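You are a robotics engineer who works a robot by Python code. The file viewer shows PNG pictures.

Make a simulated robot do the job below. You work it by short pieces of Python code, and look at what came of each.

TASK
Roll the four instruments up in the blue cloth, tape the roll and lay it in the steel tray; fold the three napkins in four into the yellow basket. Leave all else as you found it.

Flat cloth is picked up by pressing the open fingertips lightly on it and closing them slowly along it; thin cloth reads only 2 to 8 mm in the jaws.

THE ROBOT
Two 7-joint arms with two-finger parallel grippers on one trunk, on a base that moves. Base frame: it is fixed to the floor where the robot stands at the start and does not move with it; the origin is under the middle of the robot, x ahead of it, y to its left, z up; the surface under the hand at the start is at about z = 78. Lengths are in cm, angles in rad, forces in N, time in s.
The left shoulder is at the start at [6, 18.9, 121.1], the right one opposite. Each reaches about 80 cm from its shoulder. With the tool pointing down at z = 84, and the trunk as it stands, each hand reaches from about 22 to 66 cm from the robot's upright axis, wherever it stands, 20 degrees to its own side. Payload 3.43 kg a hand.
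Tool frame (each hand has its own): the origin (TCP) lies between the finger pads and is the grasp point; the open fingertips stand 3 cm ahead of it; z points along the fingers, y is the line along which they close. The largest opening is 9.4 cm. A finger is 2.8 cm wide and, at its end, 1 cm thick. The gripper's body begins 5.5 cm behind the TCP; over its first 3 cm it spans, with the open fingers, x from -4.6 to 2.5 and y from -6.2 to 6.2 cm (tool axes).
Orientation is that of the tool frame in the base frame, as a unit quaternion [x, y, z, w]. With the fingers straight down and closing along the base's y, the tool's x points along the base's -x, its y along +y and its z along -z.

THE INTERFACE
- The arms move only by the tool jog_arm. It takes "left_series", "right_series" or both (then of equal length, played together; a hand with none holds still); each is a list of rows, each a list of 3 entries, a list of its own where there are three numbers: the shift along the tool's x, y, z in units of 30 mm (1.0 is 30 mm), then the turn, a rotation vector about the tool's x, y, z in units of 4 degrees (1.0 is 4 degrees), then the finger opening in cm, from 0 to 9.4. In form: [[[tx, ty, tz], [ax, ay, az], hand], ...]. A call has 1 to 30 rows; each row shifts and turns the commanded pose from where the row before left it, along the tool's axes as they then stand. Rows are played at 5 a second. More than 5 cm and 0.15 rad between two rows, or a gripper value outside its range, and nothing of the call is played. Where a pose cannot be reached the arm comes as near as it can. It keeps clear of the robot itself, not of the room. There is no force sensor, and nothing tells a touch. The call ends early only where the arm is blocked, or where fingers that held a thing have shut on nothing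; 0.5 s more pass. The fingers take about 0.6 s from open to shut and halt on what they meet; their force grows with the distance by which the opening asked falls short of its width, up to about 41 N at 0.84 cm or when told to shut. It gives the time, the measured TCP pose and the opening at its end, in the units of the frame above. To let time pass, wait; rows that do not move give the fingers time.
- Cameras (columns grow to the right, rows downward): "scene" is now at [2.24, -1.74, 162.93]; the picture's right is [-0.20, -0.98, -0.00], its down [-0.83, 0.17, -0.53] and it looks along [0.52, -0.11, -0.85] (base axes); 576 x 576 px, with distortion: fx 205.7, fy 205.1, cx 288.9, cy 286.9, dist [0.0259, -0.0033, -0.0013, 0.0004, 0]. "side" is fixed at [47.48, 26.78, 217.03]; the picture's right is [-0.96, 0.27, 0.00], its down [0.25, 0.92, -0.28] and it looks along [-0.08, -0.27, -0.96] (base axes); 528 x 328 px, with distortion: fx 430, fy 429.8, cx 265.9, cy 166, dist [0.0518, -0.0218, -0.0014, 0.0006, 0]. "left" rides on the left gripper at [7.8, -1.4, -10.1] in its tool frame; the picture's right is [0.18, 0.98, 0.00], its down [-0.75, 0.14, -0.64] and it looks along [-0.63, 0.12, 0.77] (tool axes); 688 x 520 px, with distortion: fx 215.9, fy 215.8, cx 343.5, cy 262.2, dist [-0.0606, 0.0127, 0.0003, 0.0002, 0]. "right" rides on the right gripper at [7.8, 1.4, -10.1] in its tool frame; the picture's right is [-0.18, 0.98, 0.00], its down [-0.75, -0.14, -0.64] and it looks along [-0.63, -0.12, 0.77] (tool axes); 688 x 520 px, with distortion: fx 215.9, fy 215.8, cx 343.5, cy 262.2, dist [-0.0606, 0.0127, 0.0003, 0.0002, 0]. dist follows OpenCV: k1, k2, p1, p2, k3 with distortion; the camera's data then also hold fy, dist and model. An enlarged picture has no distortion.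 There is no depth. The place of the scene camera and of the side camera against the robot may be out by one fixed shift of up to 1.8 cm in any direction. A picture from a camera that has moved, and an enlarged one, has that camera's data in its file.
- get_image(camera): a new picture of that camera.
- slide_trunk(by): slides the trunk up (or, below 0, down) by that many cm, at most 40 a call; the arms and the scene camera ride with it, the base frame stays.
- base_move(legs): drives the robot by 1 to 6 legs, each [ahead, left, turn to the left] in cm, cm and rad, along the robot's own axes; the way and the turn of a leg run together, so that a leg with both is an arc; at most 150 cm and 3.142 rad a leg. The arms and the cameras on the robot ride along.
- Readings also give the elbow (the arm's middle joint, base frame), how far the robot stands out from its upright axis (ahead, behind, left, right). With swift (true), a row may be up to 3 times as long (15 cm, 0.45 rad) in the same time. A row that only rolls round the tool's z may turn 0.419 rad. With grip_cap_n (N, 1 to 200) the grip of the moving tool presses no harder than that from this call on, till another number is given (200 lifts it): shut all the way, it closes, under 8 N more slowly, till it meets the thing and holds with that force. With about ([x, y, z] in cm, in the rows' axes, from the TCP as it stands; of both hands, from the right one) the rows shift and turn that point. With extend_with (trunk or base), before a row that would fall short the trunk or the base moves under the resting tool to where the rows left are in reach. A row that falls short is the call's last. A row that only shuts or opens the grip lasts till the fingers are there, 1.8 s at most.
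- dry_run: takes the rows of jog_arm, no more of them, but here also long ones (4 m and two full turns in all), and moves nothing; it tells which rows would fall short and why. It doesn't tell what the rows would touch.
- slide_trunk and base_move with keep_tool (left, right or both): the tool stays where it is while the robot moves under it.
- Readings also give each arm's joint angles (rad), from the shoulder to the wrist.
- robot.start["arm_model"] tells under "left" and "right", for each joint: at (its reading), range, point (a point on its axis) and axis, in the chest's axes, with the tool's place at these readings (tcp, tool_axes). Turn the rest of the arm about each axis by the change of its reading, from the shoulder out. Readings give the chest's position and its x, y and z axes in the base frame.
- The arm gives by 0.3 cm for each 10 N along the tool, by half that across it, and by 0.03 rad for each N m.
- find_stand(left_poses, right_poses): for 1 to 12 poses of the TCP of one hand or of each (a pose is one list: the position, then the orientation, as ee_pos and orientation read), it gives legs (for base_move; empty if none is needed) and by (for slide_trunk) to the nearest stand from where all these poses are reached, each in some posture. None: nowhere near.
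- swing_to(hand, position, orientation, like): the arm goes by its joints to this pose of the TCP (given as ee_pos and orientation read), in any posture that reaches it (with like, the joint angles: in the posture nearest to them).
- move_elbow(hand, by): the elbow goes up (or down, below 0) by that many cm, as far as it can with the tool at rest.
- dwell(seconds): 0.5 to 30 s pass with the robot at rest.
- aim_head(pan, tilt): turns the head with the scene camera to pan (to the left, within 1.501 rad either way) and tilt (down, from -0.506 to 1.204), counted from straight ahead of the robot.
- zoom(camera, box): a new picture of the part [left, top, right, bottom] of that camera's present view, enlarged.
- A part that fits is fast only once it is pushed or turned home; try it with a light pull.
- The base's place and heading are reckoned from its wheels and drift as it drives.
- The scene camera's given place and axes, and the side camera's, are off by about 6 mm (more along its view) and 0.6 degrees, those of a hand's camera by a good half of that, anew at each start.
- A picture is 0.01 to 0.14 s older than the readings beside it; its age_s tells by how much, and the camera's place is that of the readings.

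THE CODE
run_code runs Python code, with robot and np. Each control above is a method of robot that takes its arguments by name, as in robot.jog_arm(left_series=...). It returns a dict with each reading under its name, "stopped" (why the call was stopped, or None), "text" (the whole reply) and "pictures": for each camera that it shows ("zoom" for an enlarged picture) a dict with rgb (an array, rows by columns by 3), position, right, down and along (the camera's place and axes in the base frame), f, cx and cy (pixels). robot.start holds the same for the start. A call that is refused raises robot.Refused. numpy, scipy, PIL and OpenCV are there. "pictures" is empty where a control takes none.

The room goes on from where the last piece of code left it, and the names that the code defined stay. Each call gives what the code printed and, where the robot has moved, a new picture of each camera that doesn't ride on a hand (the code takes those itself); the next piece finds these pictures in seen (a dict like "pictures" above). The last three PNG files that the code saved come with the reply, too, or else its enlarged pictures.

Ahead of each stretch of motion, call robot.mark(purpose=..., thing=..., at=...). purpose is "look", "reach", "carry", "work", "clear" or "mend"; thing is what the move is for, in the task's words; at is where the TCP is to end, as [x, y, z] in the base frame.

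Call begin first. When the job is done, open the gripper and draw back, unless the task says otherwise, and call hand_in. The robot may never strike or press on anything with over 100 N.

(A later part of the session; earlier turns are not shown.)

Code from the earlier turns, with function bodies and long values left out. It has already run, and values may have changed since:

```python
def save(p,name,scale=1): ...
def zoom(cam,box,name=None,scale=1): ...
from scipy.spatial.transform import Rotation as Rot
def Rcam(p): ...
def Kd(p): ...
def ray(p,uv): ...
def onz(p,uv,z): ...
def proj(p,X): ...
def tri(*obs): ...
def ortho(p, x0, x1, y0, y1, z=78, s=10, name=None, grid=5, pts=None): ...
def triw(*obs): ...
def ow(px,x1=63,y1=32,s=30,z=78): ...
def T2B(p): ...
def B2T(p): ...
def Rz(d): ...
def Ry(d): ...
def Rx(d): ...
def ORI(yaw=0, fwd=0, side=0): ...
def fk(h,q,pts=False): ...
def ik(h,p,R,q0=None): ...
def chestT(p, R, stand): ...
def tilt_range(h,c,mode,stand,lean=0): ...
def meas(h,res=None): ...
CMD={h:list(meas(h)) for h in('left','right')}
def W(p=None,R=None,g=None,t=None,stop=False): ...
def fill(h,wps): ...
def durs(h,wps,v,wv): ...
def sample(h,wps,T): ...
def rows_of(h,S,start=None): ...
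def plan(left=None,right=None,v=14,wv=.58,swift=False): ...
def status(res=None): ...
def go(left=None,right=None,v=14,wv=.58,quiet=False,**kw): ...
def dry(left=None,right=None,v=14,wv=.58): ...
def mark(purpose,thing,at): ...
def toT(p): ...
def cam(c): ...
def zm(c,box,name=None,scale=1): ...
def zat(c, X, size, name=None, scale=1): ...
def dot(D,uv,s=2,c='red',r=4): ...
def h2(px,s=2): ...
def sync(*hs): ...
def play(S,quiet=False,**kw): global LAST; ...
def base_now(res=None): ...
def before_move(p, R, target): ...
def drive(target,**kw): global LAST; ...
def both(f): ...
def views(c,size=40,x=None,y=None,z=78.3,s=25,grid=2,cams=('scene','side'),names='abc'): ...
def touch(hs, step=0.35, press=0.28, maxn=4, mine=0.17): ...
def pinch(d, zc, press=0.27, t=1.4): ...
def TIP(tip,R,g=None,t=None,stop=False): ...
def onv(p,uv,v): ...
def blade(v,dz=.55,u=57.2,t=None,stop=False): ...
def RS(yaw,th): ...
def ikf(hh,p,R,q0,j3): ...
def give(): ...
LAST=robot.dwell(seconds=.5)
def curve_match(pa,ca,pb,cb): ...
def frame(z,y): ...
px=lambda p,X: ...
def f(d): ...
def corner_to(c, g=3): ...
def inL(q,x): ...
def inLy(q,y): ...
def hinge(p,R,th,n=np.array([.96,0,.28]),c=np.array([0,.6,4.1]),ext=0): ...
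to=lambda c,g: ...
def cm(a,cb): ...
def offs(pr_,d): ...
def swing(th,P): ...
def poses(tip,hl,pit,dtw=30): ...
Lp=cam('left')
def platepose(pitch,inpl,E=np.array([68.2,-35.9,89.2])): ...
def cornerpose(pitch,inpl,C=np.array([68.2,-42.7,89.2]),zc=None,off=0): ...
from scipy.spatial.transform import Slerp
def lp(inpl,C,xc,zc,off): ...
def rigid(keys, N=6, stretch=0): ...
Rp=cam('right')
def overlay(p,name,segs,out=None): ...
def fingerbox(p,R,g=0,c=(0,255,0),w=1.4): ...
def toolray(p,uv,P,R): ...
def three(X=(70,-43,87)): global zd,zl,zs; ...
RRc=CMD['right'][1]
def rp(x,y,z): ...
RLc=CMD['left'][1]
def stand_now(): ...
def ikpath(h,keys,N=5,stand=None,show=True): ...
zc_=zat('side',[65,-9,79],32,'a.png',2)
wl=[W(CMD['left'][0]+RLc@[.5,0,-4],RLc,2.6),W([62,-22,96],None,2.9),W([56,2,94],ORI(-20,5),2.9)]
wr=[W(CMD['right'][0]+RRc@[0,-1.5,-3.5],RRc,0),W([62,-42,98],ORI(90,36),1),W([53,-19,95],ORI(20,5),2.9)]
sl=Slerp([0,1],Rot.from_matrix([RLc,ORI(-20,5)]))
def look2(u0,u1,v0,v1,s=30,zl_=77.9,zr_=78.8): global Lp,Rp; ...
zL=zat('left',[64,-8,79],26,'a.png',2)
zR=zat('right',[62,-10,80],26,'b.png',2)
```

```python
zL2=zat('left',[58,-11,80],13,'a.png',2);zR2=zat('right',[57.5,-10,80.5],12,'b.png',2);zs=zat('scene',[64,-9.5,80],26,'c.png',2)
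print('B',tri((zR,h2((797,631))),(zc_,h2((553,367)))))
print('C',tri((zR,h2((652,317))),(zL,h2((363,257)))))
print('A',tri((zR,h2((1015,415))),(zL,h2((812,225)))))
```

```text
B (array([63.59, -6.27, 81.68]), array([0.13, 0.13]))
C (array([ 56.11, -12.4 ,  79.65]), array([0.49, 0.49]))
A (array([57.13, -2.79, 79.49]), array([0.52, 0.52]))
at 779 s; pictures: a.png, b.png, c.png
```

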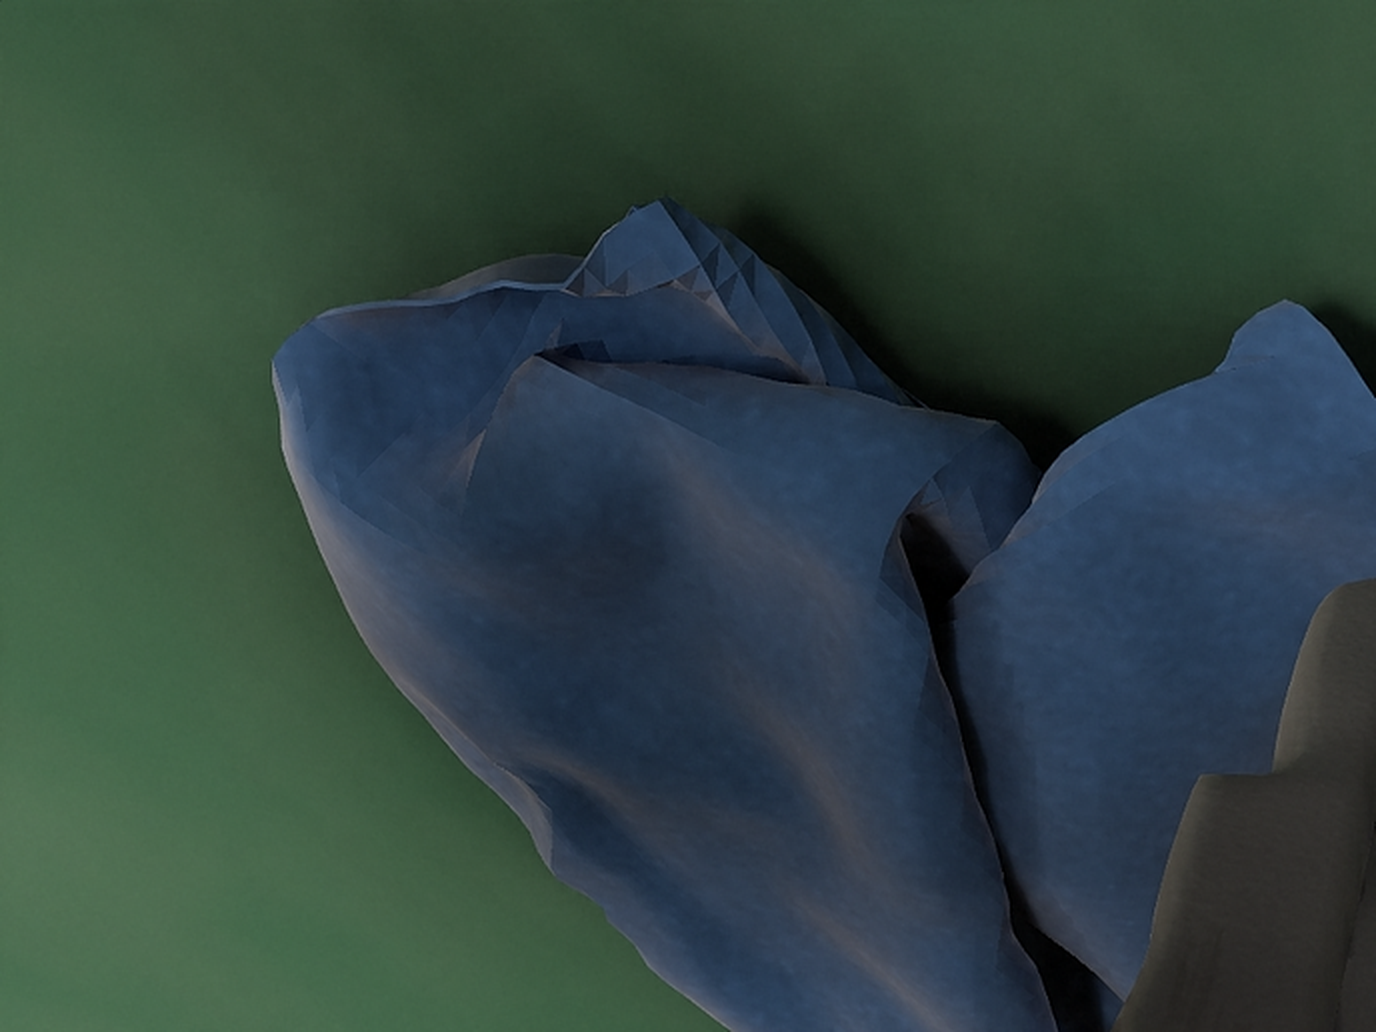

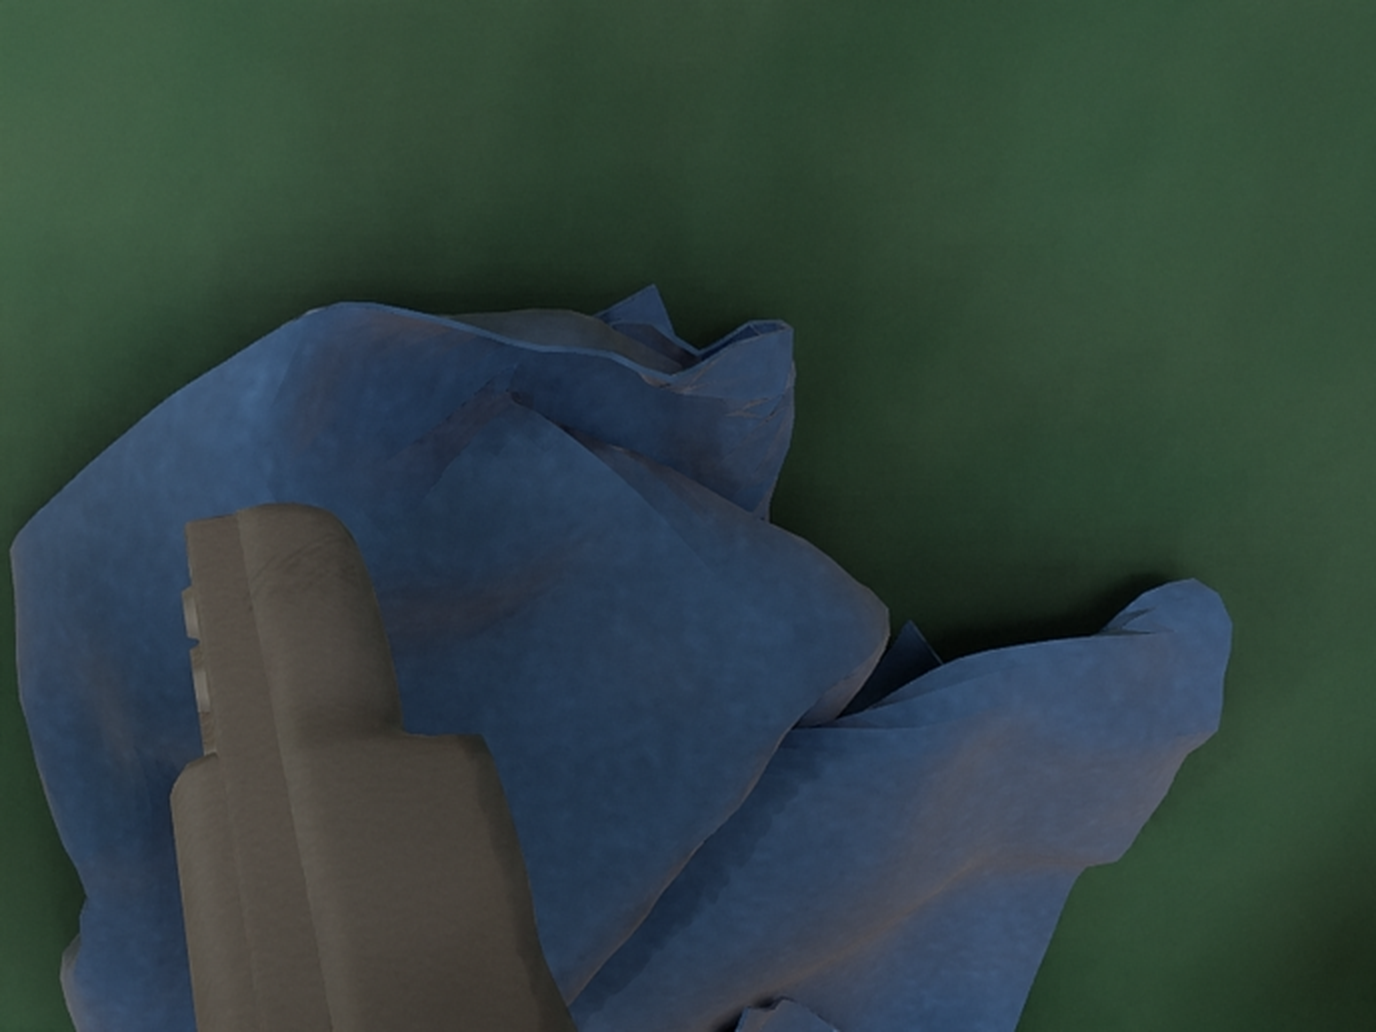

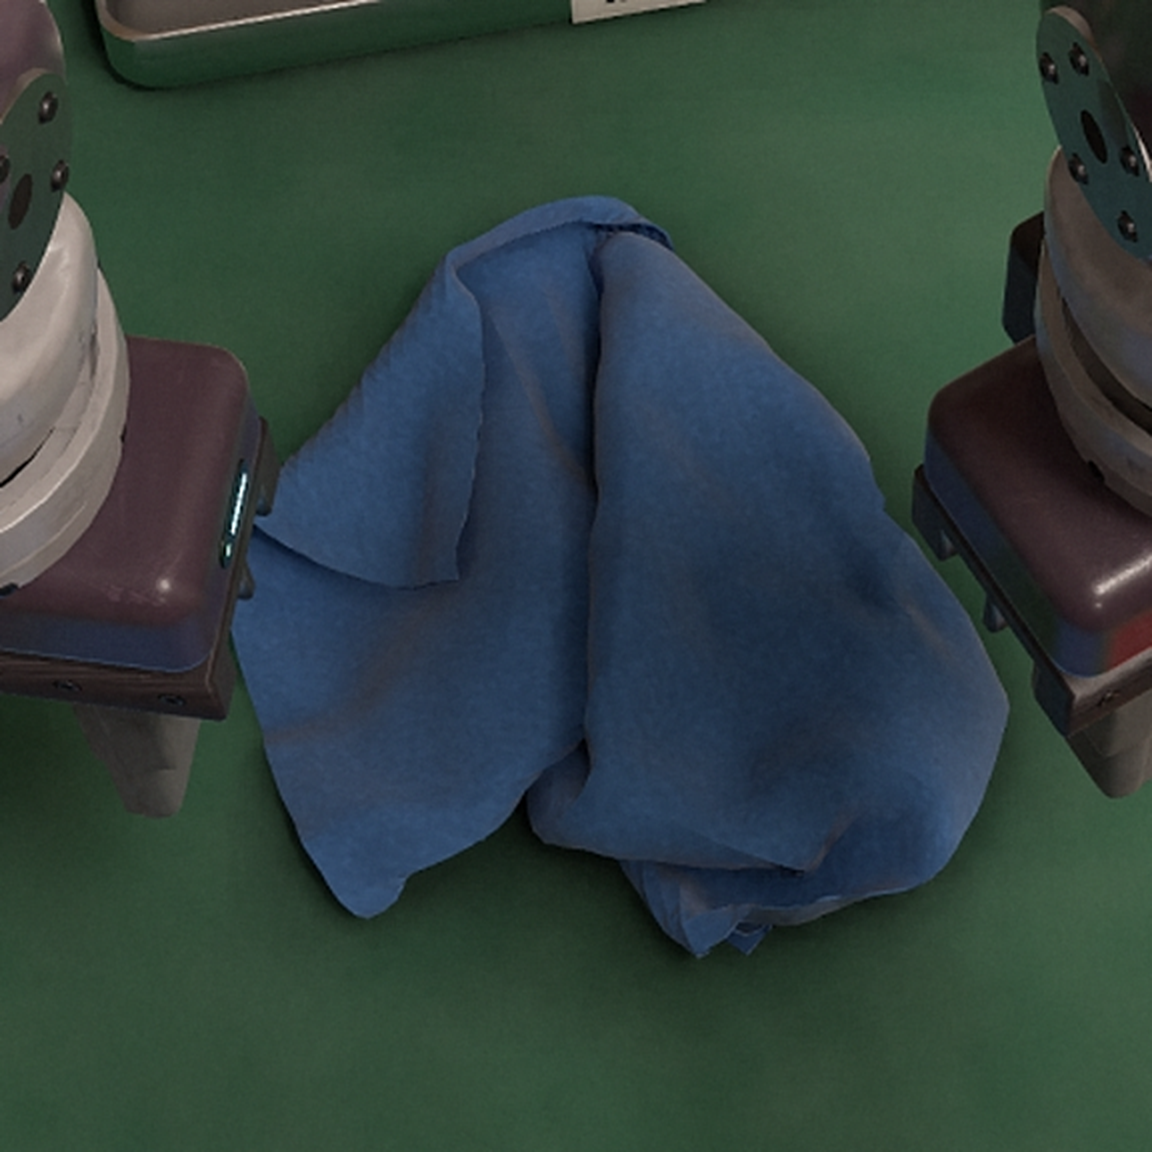

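```python
zR3=zat('right',[65,-5,80],10,'a.png',2)
# scene offset from the right fingertips
pr,Rr,g=meas('right');pl,Rl,gl=meas('left')
overlay(zs,'c.png',fingerbox(pr,Rr,g)+fingerbox(pl,Rl,gl,c=(255,0,0)),'b.png')
print('B',tri((zR,h2((797,631))),(zs,h2((458,578)))))
print('A',tri((zR,h2((1015,415))),(zs,h2((366,916)))),tri((zL,h2((812,225))),(zs,h2((366,916)))))
print('F',tri((zR2,h2((655,285))),(zs,h2((749,953)))))
print('fold',tri((zR,h2((890,717))),(zs,h2((255,520)))))
print('C',tri((zR,h2((652,317))),(zs,h2((808,872)))),tri((zL,h2((363,257))),(zs,h2((808,872)))))
```

```text
B (array([63.24, -6.7 , 82.28]), array([0.03, 0.03]))
A (array([56.79, -3.52, 80.54]), array([0.31, 0.31])) (array([57.76, -3.33, 77.13]), array([0.24, 0.24]))
F (array([ 54.29, -11.43,  80.53]), array([0.34, 0.34]))
fold (array([66.01, -2.55, 81.94]), array([0.15, 0.15]))
C (array([ 55.4, -13. ,  81.5]), array([0.29, 0.29])) (array([ 56.3 , -13.18,  78.28]), array([0.21, 0.21]))
at 779 s; pictures: a.png, b.png
```

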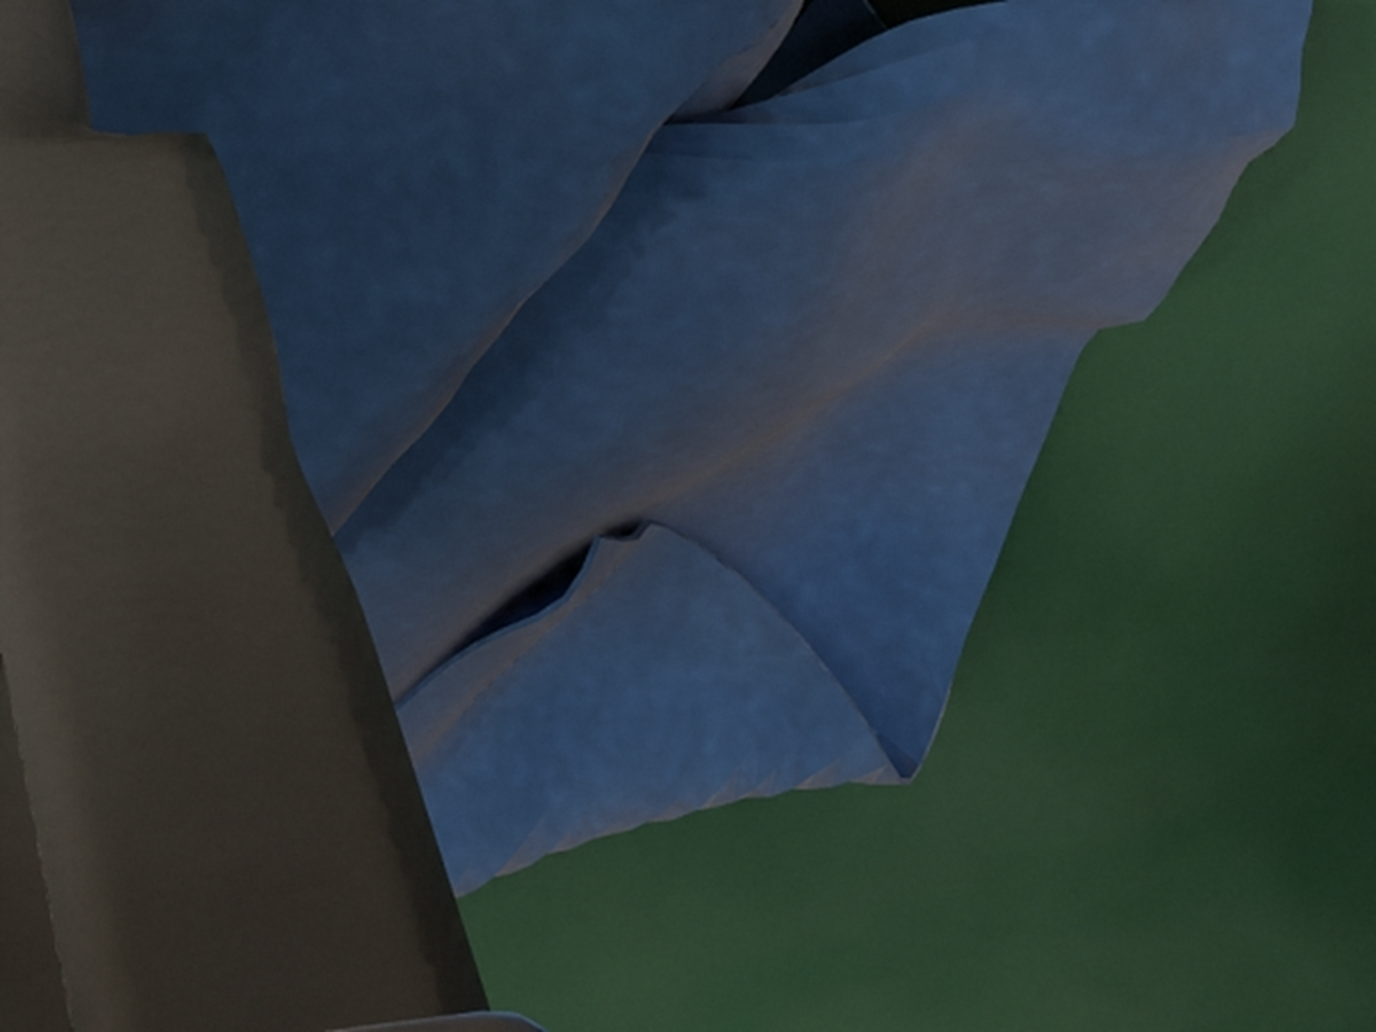

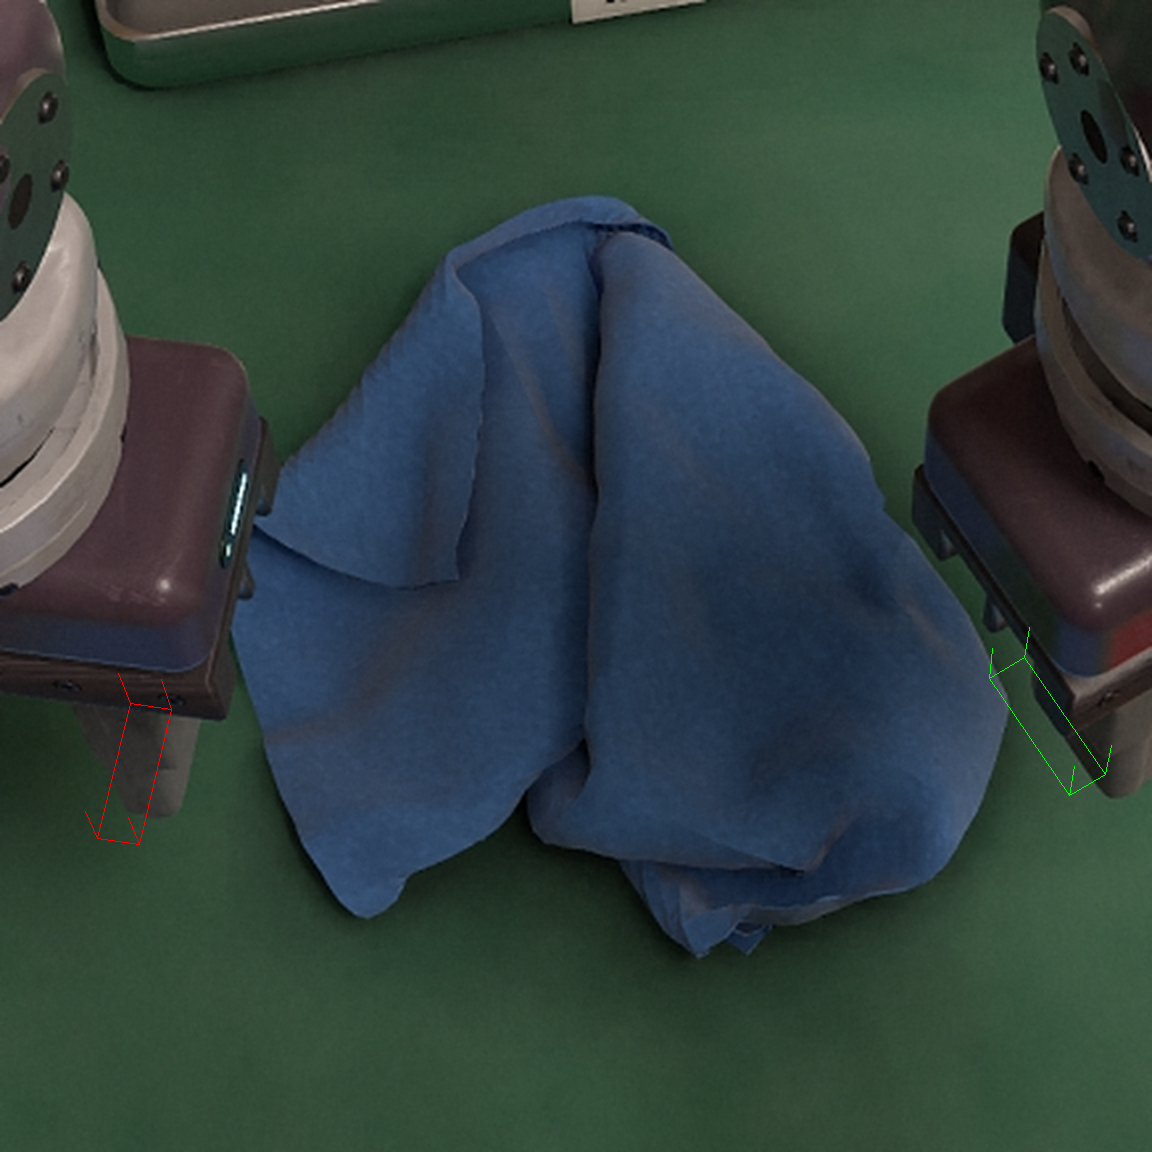

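```python
sR=np.array((40,8));sL=np.array((36,-28))
Br=tri((zR,h2((797,631))),(zs,h2(np.array((458,578))-sR)));print(Br)
print('A',tri((zR,h2((1015,415))),(zs,h2(np.array((366,916))-sR))),tri((zL,h2((812,225))),(zs,h2(np.array((366,916))-sL))))
print('F',tri((zR2,h2((655,285))),(zs,h2(np.array((749,953))-sR))))
Bl=onz(zs,h2(np.array((458,578))-sL),Br[0][2]-.9);print(Bl)
Rg=ORI(-66);b_=Rg[:,1]
tip=Bl+b_*1.1+[0,0,3.5]
mark('reach','blue cloth',tip+[0,0,-1])
go(left=[TIP(tip,Rg,3.0)])
zL3=zat('left',Bl,11,'a.png',2);zR3=zat('right',Bl+[0,0,2],12,'b.png',2);print(px(zL3,Bl))
```

```text
(array([64.39, -5.86, 80.92]), array([0.02, 0.02]))
A (array([57.59, -2.64, 79.32]), array([0.19, 0.19])) (array([56.47, -2.61, 79.59]), array([0.07, 0.07]))
F (array([ 55.28, -10.72,  78.68]), array([0.18, 0.18]))
[63.98268196 -5.81721864 80.02      ]
l p [64.86 -5.49 86.65] err [-0.13 -0.12  0.13] aerr 0.002 g 2.87 q [-0.44  1.08  0.28  1.26 -0.    0.53 -0.71] elb [ 50.   2. 129.]
r p [ 52.8  -19.02  95.05] err [-0.2  -0.02  0.05] aerr 0.005 g 2.71 q [-0.15  0.16  0.95  1.75 -0.08  0.18 -0.13] elb [ 40. -21. 141.]
t 780.8 stopped None base [15.47, -6.59, -0.138] chest [15.61, -6.74, 121.16]
[692.12004193 530.57100403]
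at 781 s; pictures: scene, side, a.png, b.png
```

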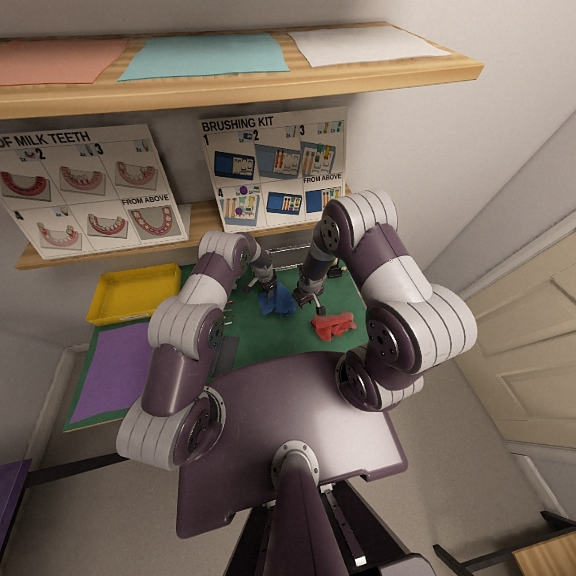

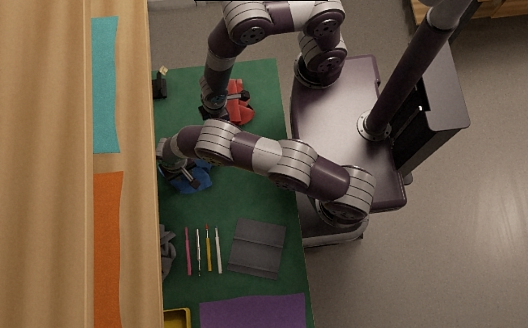

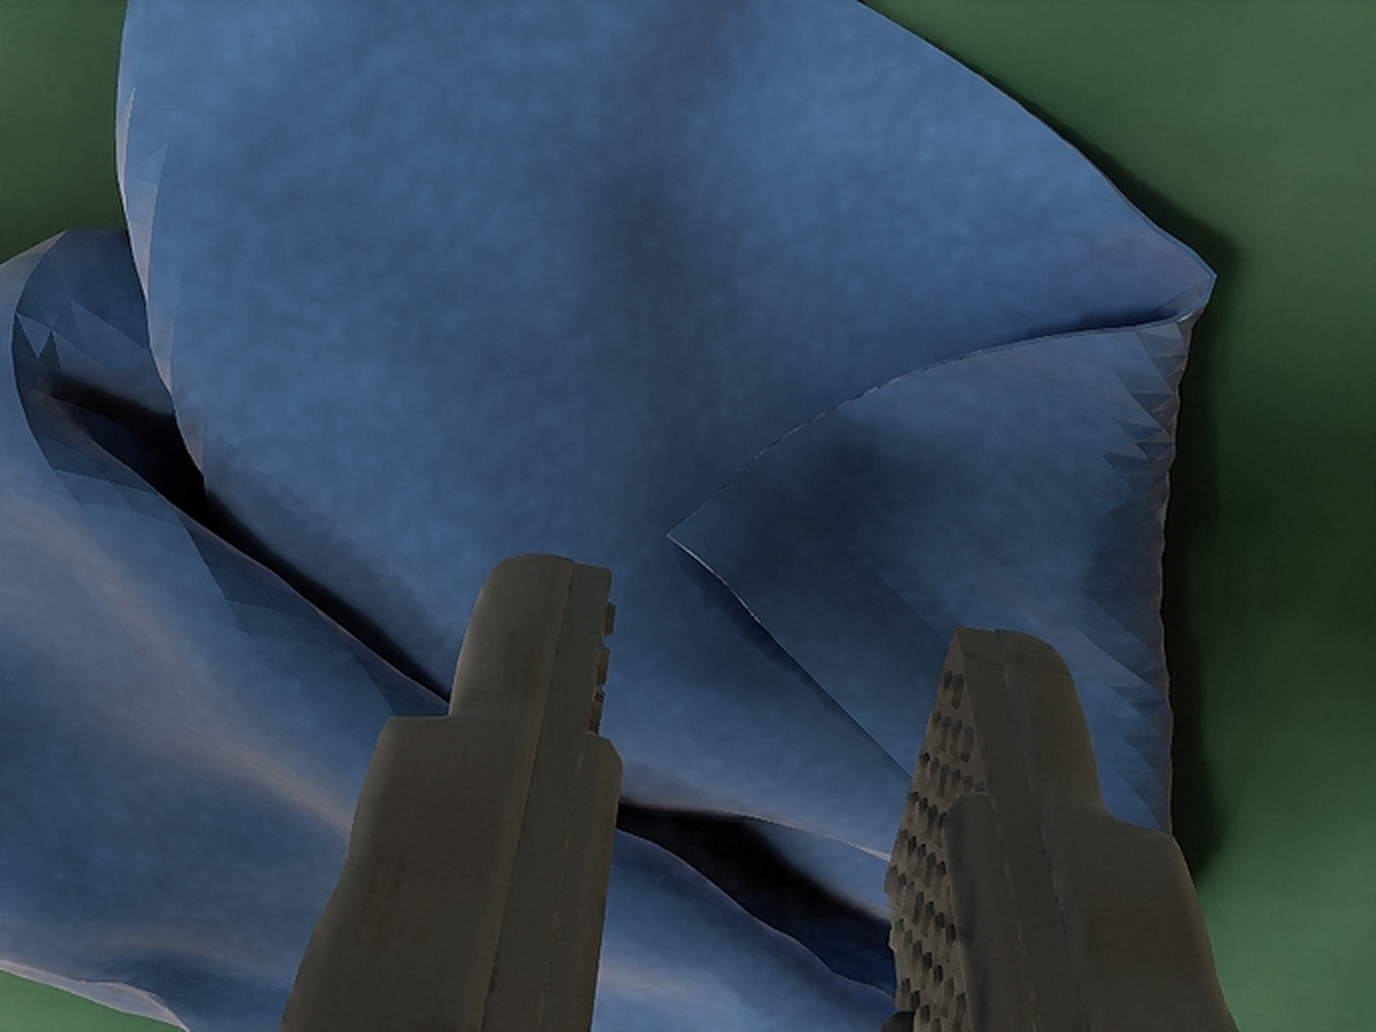

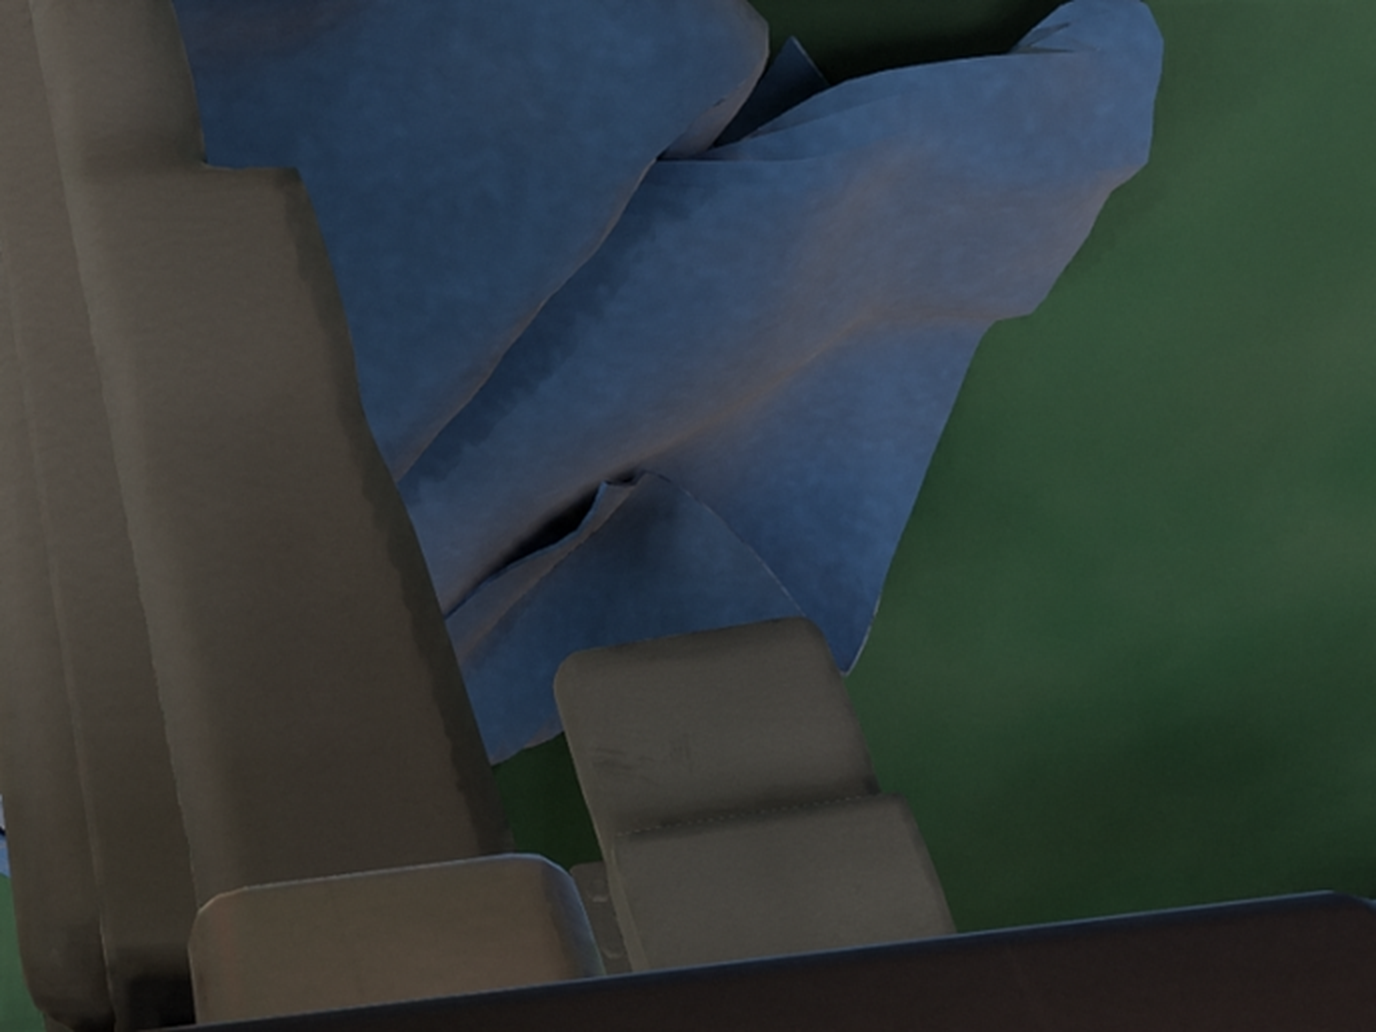

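```python
tip=np.r_[Bl[:2]+b_[:2]*1.0+[.1,.1],78.6]
go(left=[TIP(tip,Rg,3.0,t=1.0)])
zL3=zat('left',tip,9,'a.png',2);zR3=zat('right',tip+[0,0,1],9,'b.png',2)
```

```text
l p [64.85 -5.39 81.75] err [-0.15 -0.08  0.15] aerr 0.002 g 2.87 q [-0.44  1.22  0.28  1.16 -0.    0.5  -0.72] elb [ 50.   1. 124.]
r p [ 52.8  -19.01  95.04] err [-0.2  -0.01  0.04] aerr 0.004 g 2.71 q [-0.15  0.16  0.95  1.75 -0.08  0.18 -0.13] elb [ 40. -21. 141.]
t 782.2 stopped None base [15.47, -6.59, -0.138] chest [15.62, -6.73, 121.16]
at 782 s; pictures: scene, side, a.png, b.png
```

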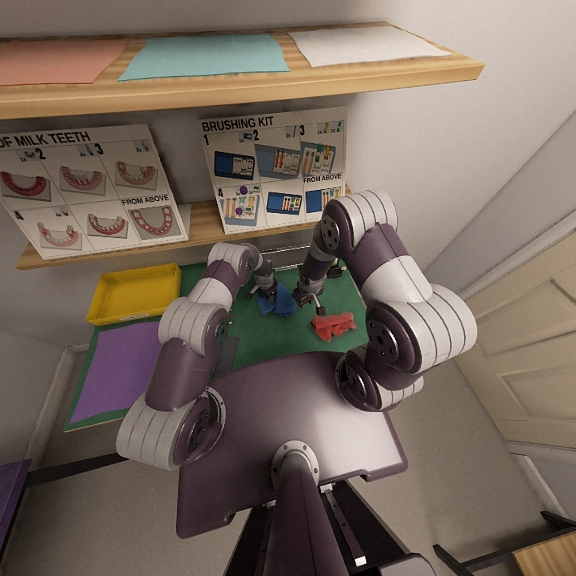

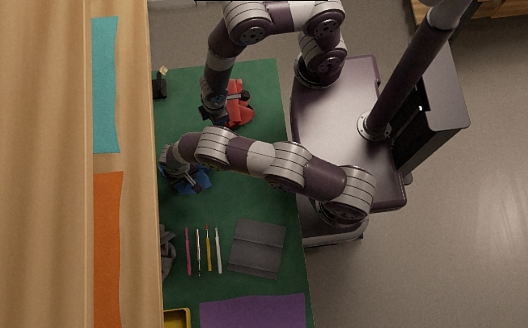

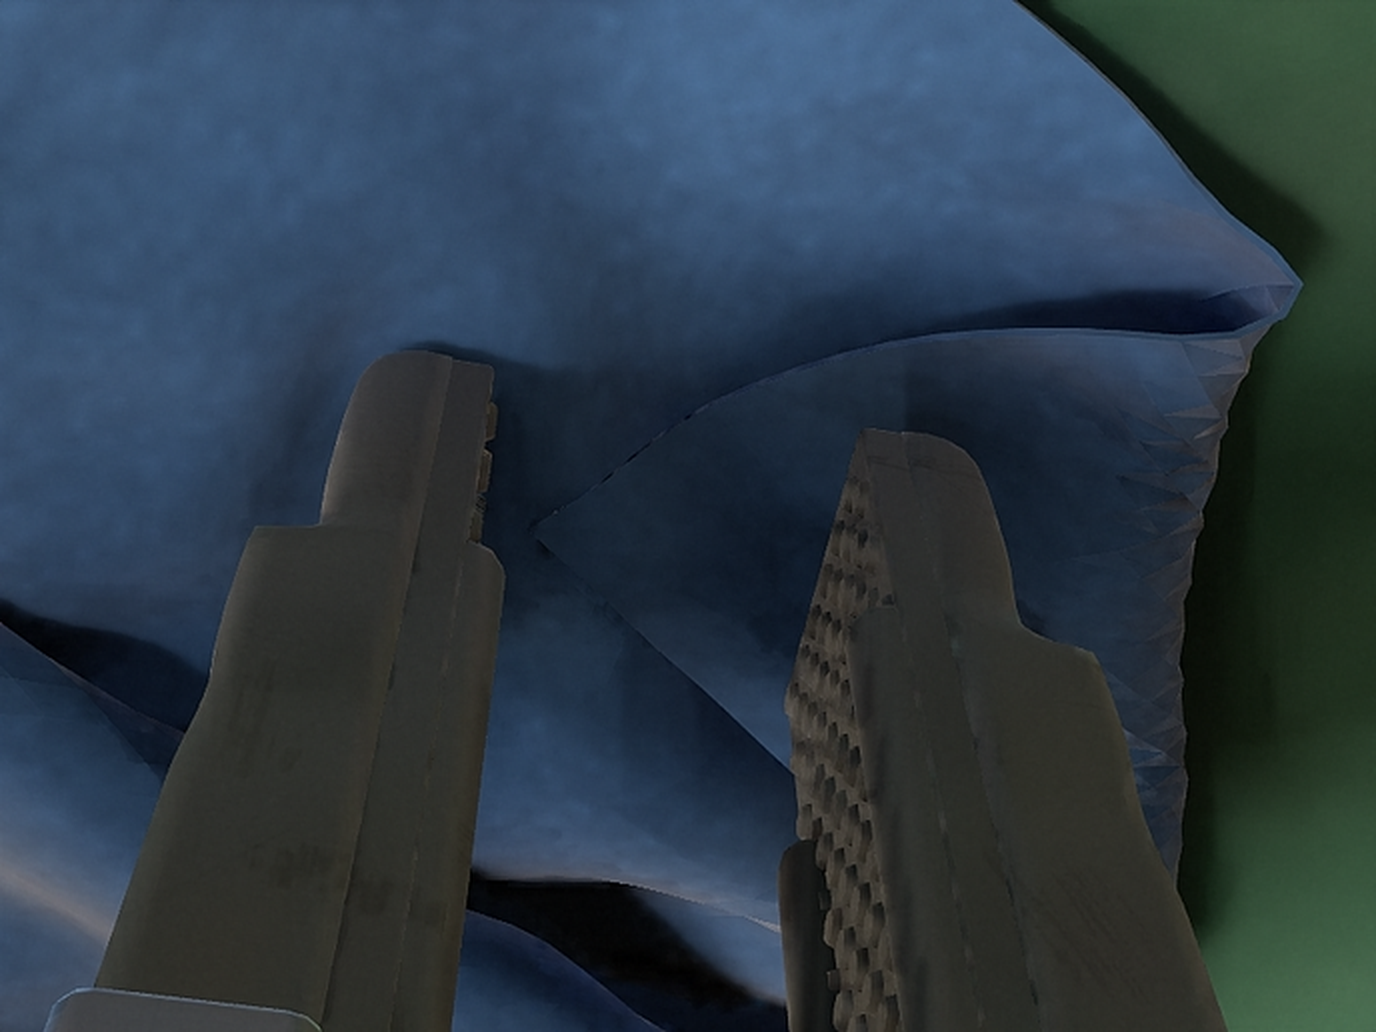

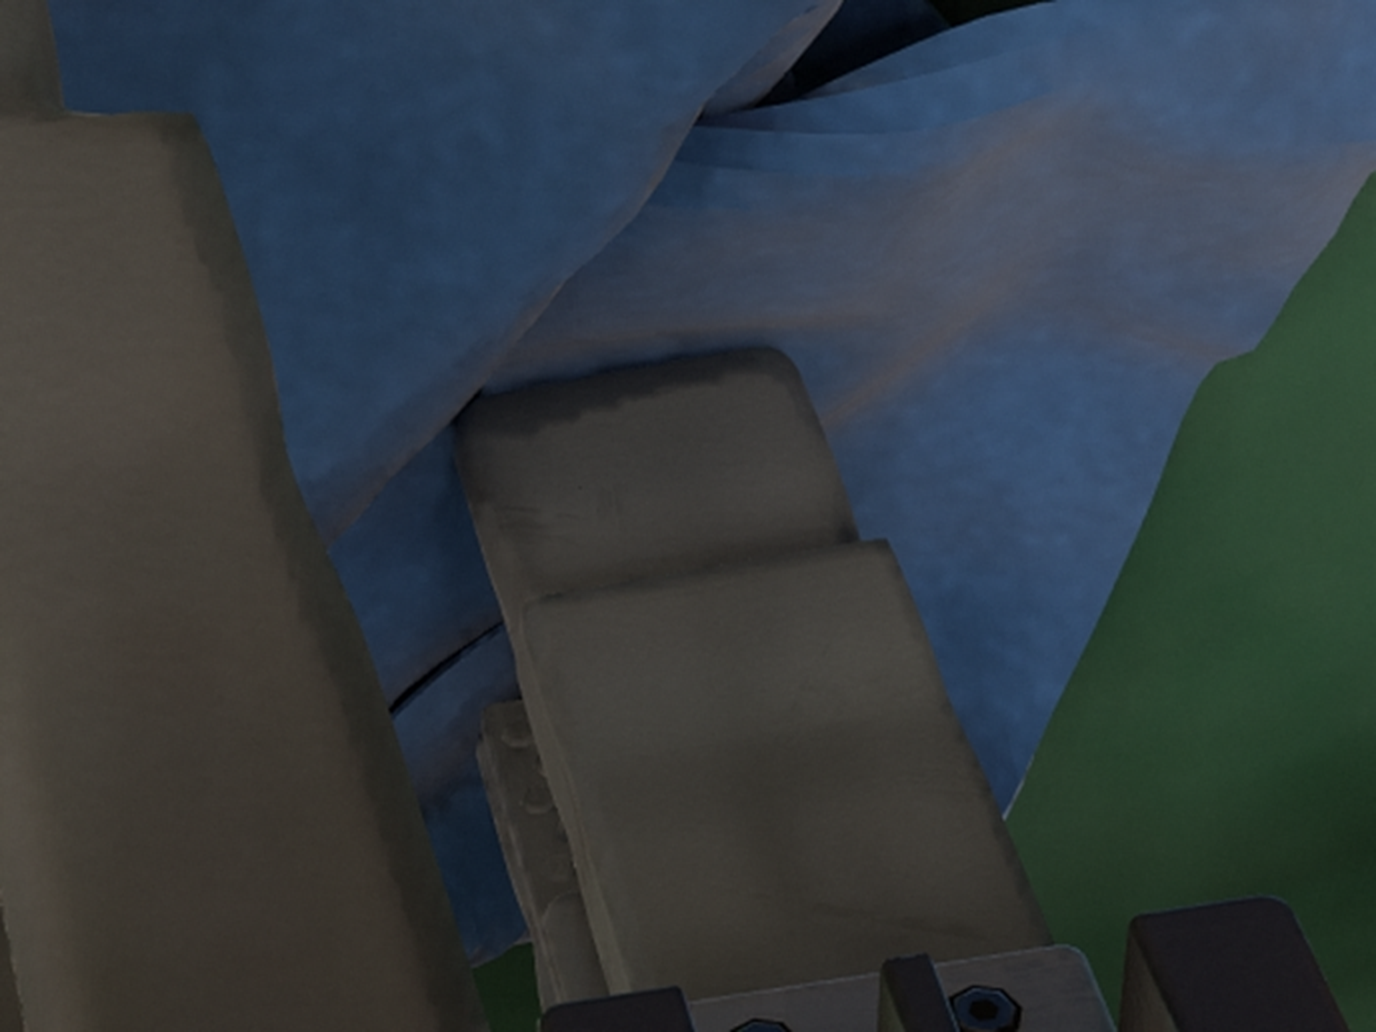

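```python
p0=CMD['left'][0].copy();q=p0-b_*.8+[0,0,-.1]
go(left=[W(p0+(q-p0)*.73,None,.8,t=1.4),W(q,None,0,t=.4),W(t=.4)])
zL3=zat('left',q-[0,0,3],9,'a.png',2)
mark('work','blue cloth',q+[0,0,3])
go(left=[W(q+[0,0,3],t=.8)])
zL3=zat('left',q-[0,0,1],12,'b.png',2);zR3=zat('right',q-[0,0,1],12,'c.png',2)
```

```text
l p [64.2  -5.77 81.64] err [-0.06 -0.13  0.14] aerr 0.003 g 0.17 q [-0.45  1.2   0.29  1.17 -0.    0.48 -0.7 ] elb [ 50.   1. 125.]
r p [ 52.8  -19.01  95.04] err [-0.2  -0.01  0.04] aerr 0.004 g 2.71 q [-0.15  0.16  0.95  1.75 -0.08  0.18 -0.13] elb [ 40. -21. 141.]
t 785.0 stopped None base [15.47, -6.59, -0.138] chest [15.62, -6.72, 121.16]
l p [64.11 -5.77 84.63] err [-0.15 -0.14  0.13] aerr 0.002 g 0.17 q [-0.45  1.11  0.3   1.24 -0.    0.5  -0.7 ] elb [ 50.   1. 127.]
r p [ 52.8  -19.01  95.04] err [-0.2  -0.01  0.04] aerr 0.004 g 2.71 q [-0.15  0.16  0.95  1.75 -0.08  0.18 -0.13] elb [ 40. -21. 141.]
t 786.1 stopped None base [15.47, -6.59, -0.138] chest [15.61, -6.73, 121.16]
at 786 s; pictures: scene, side, a.png, b.png, c.png
```

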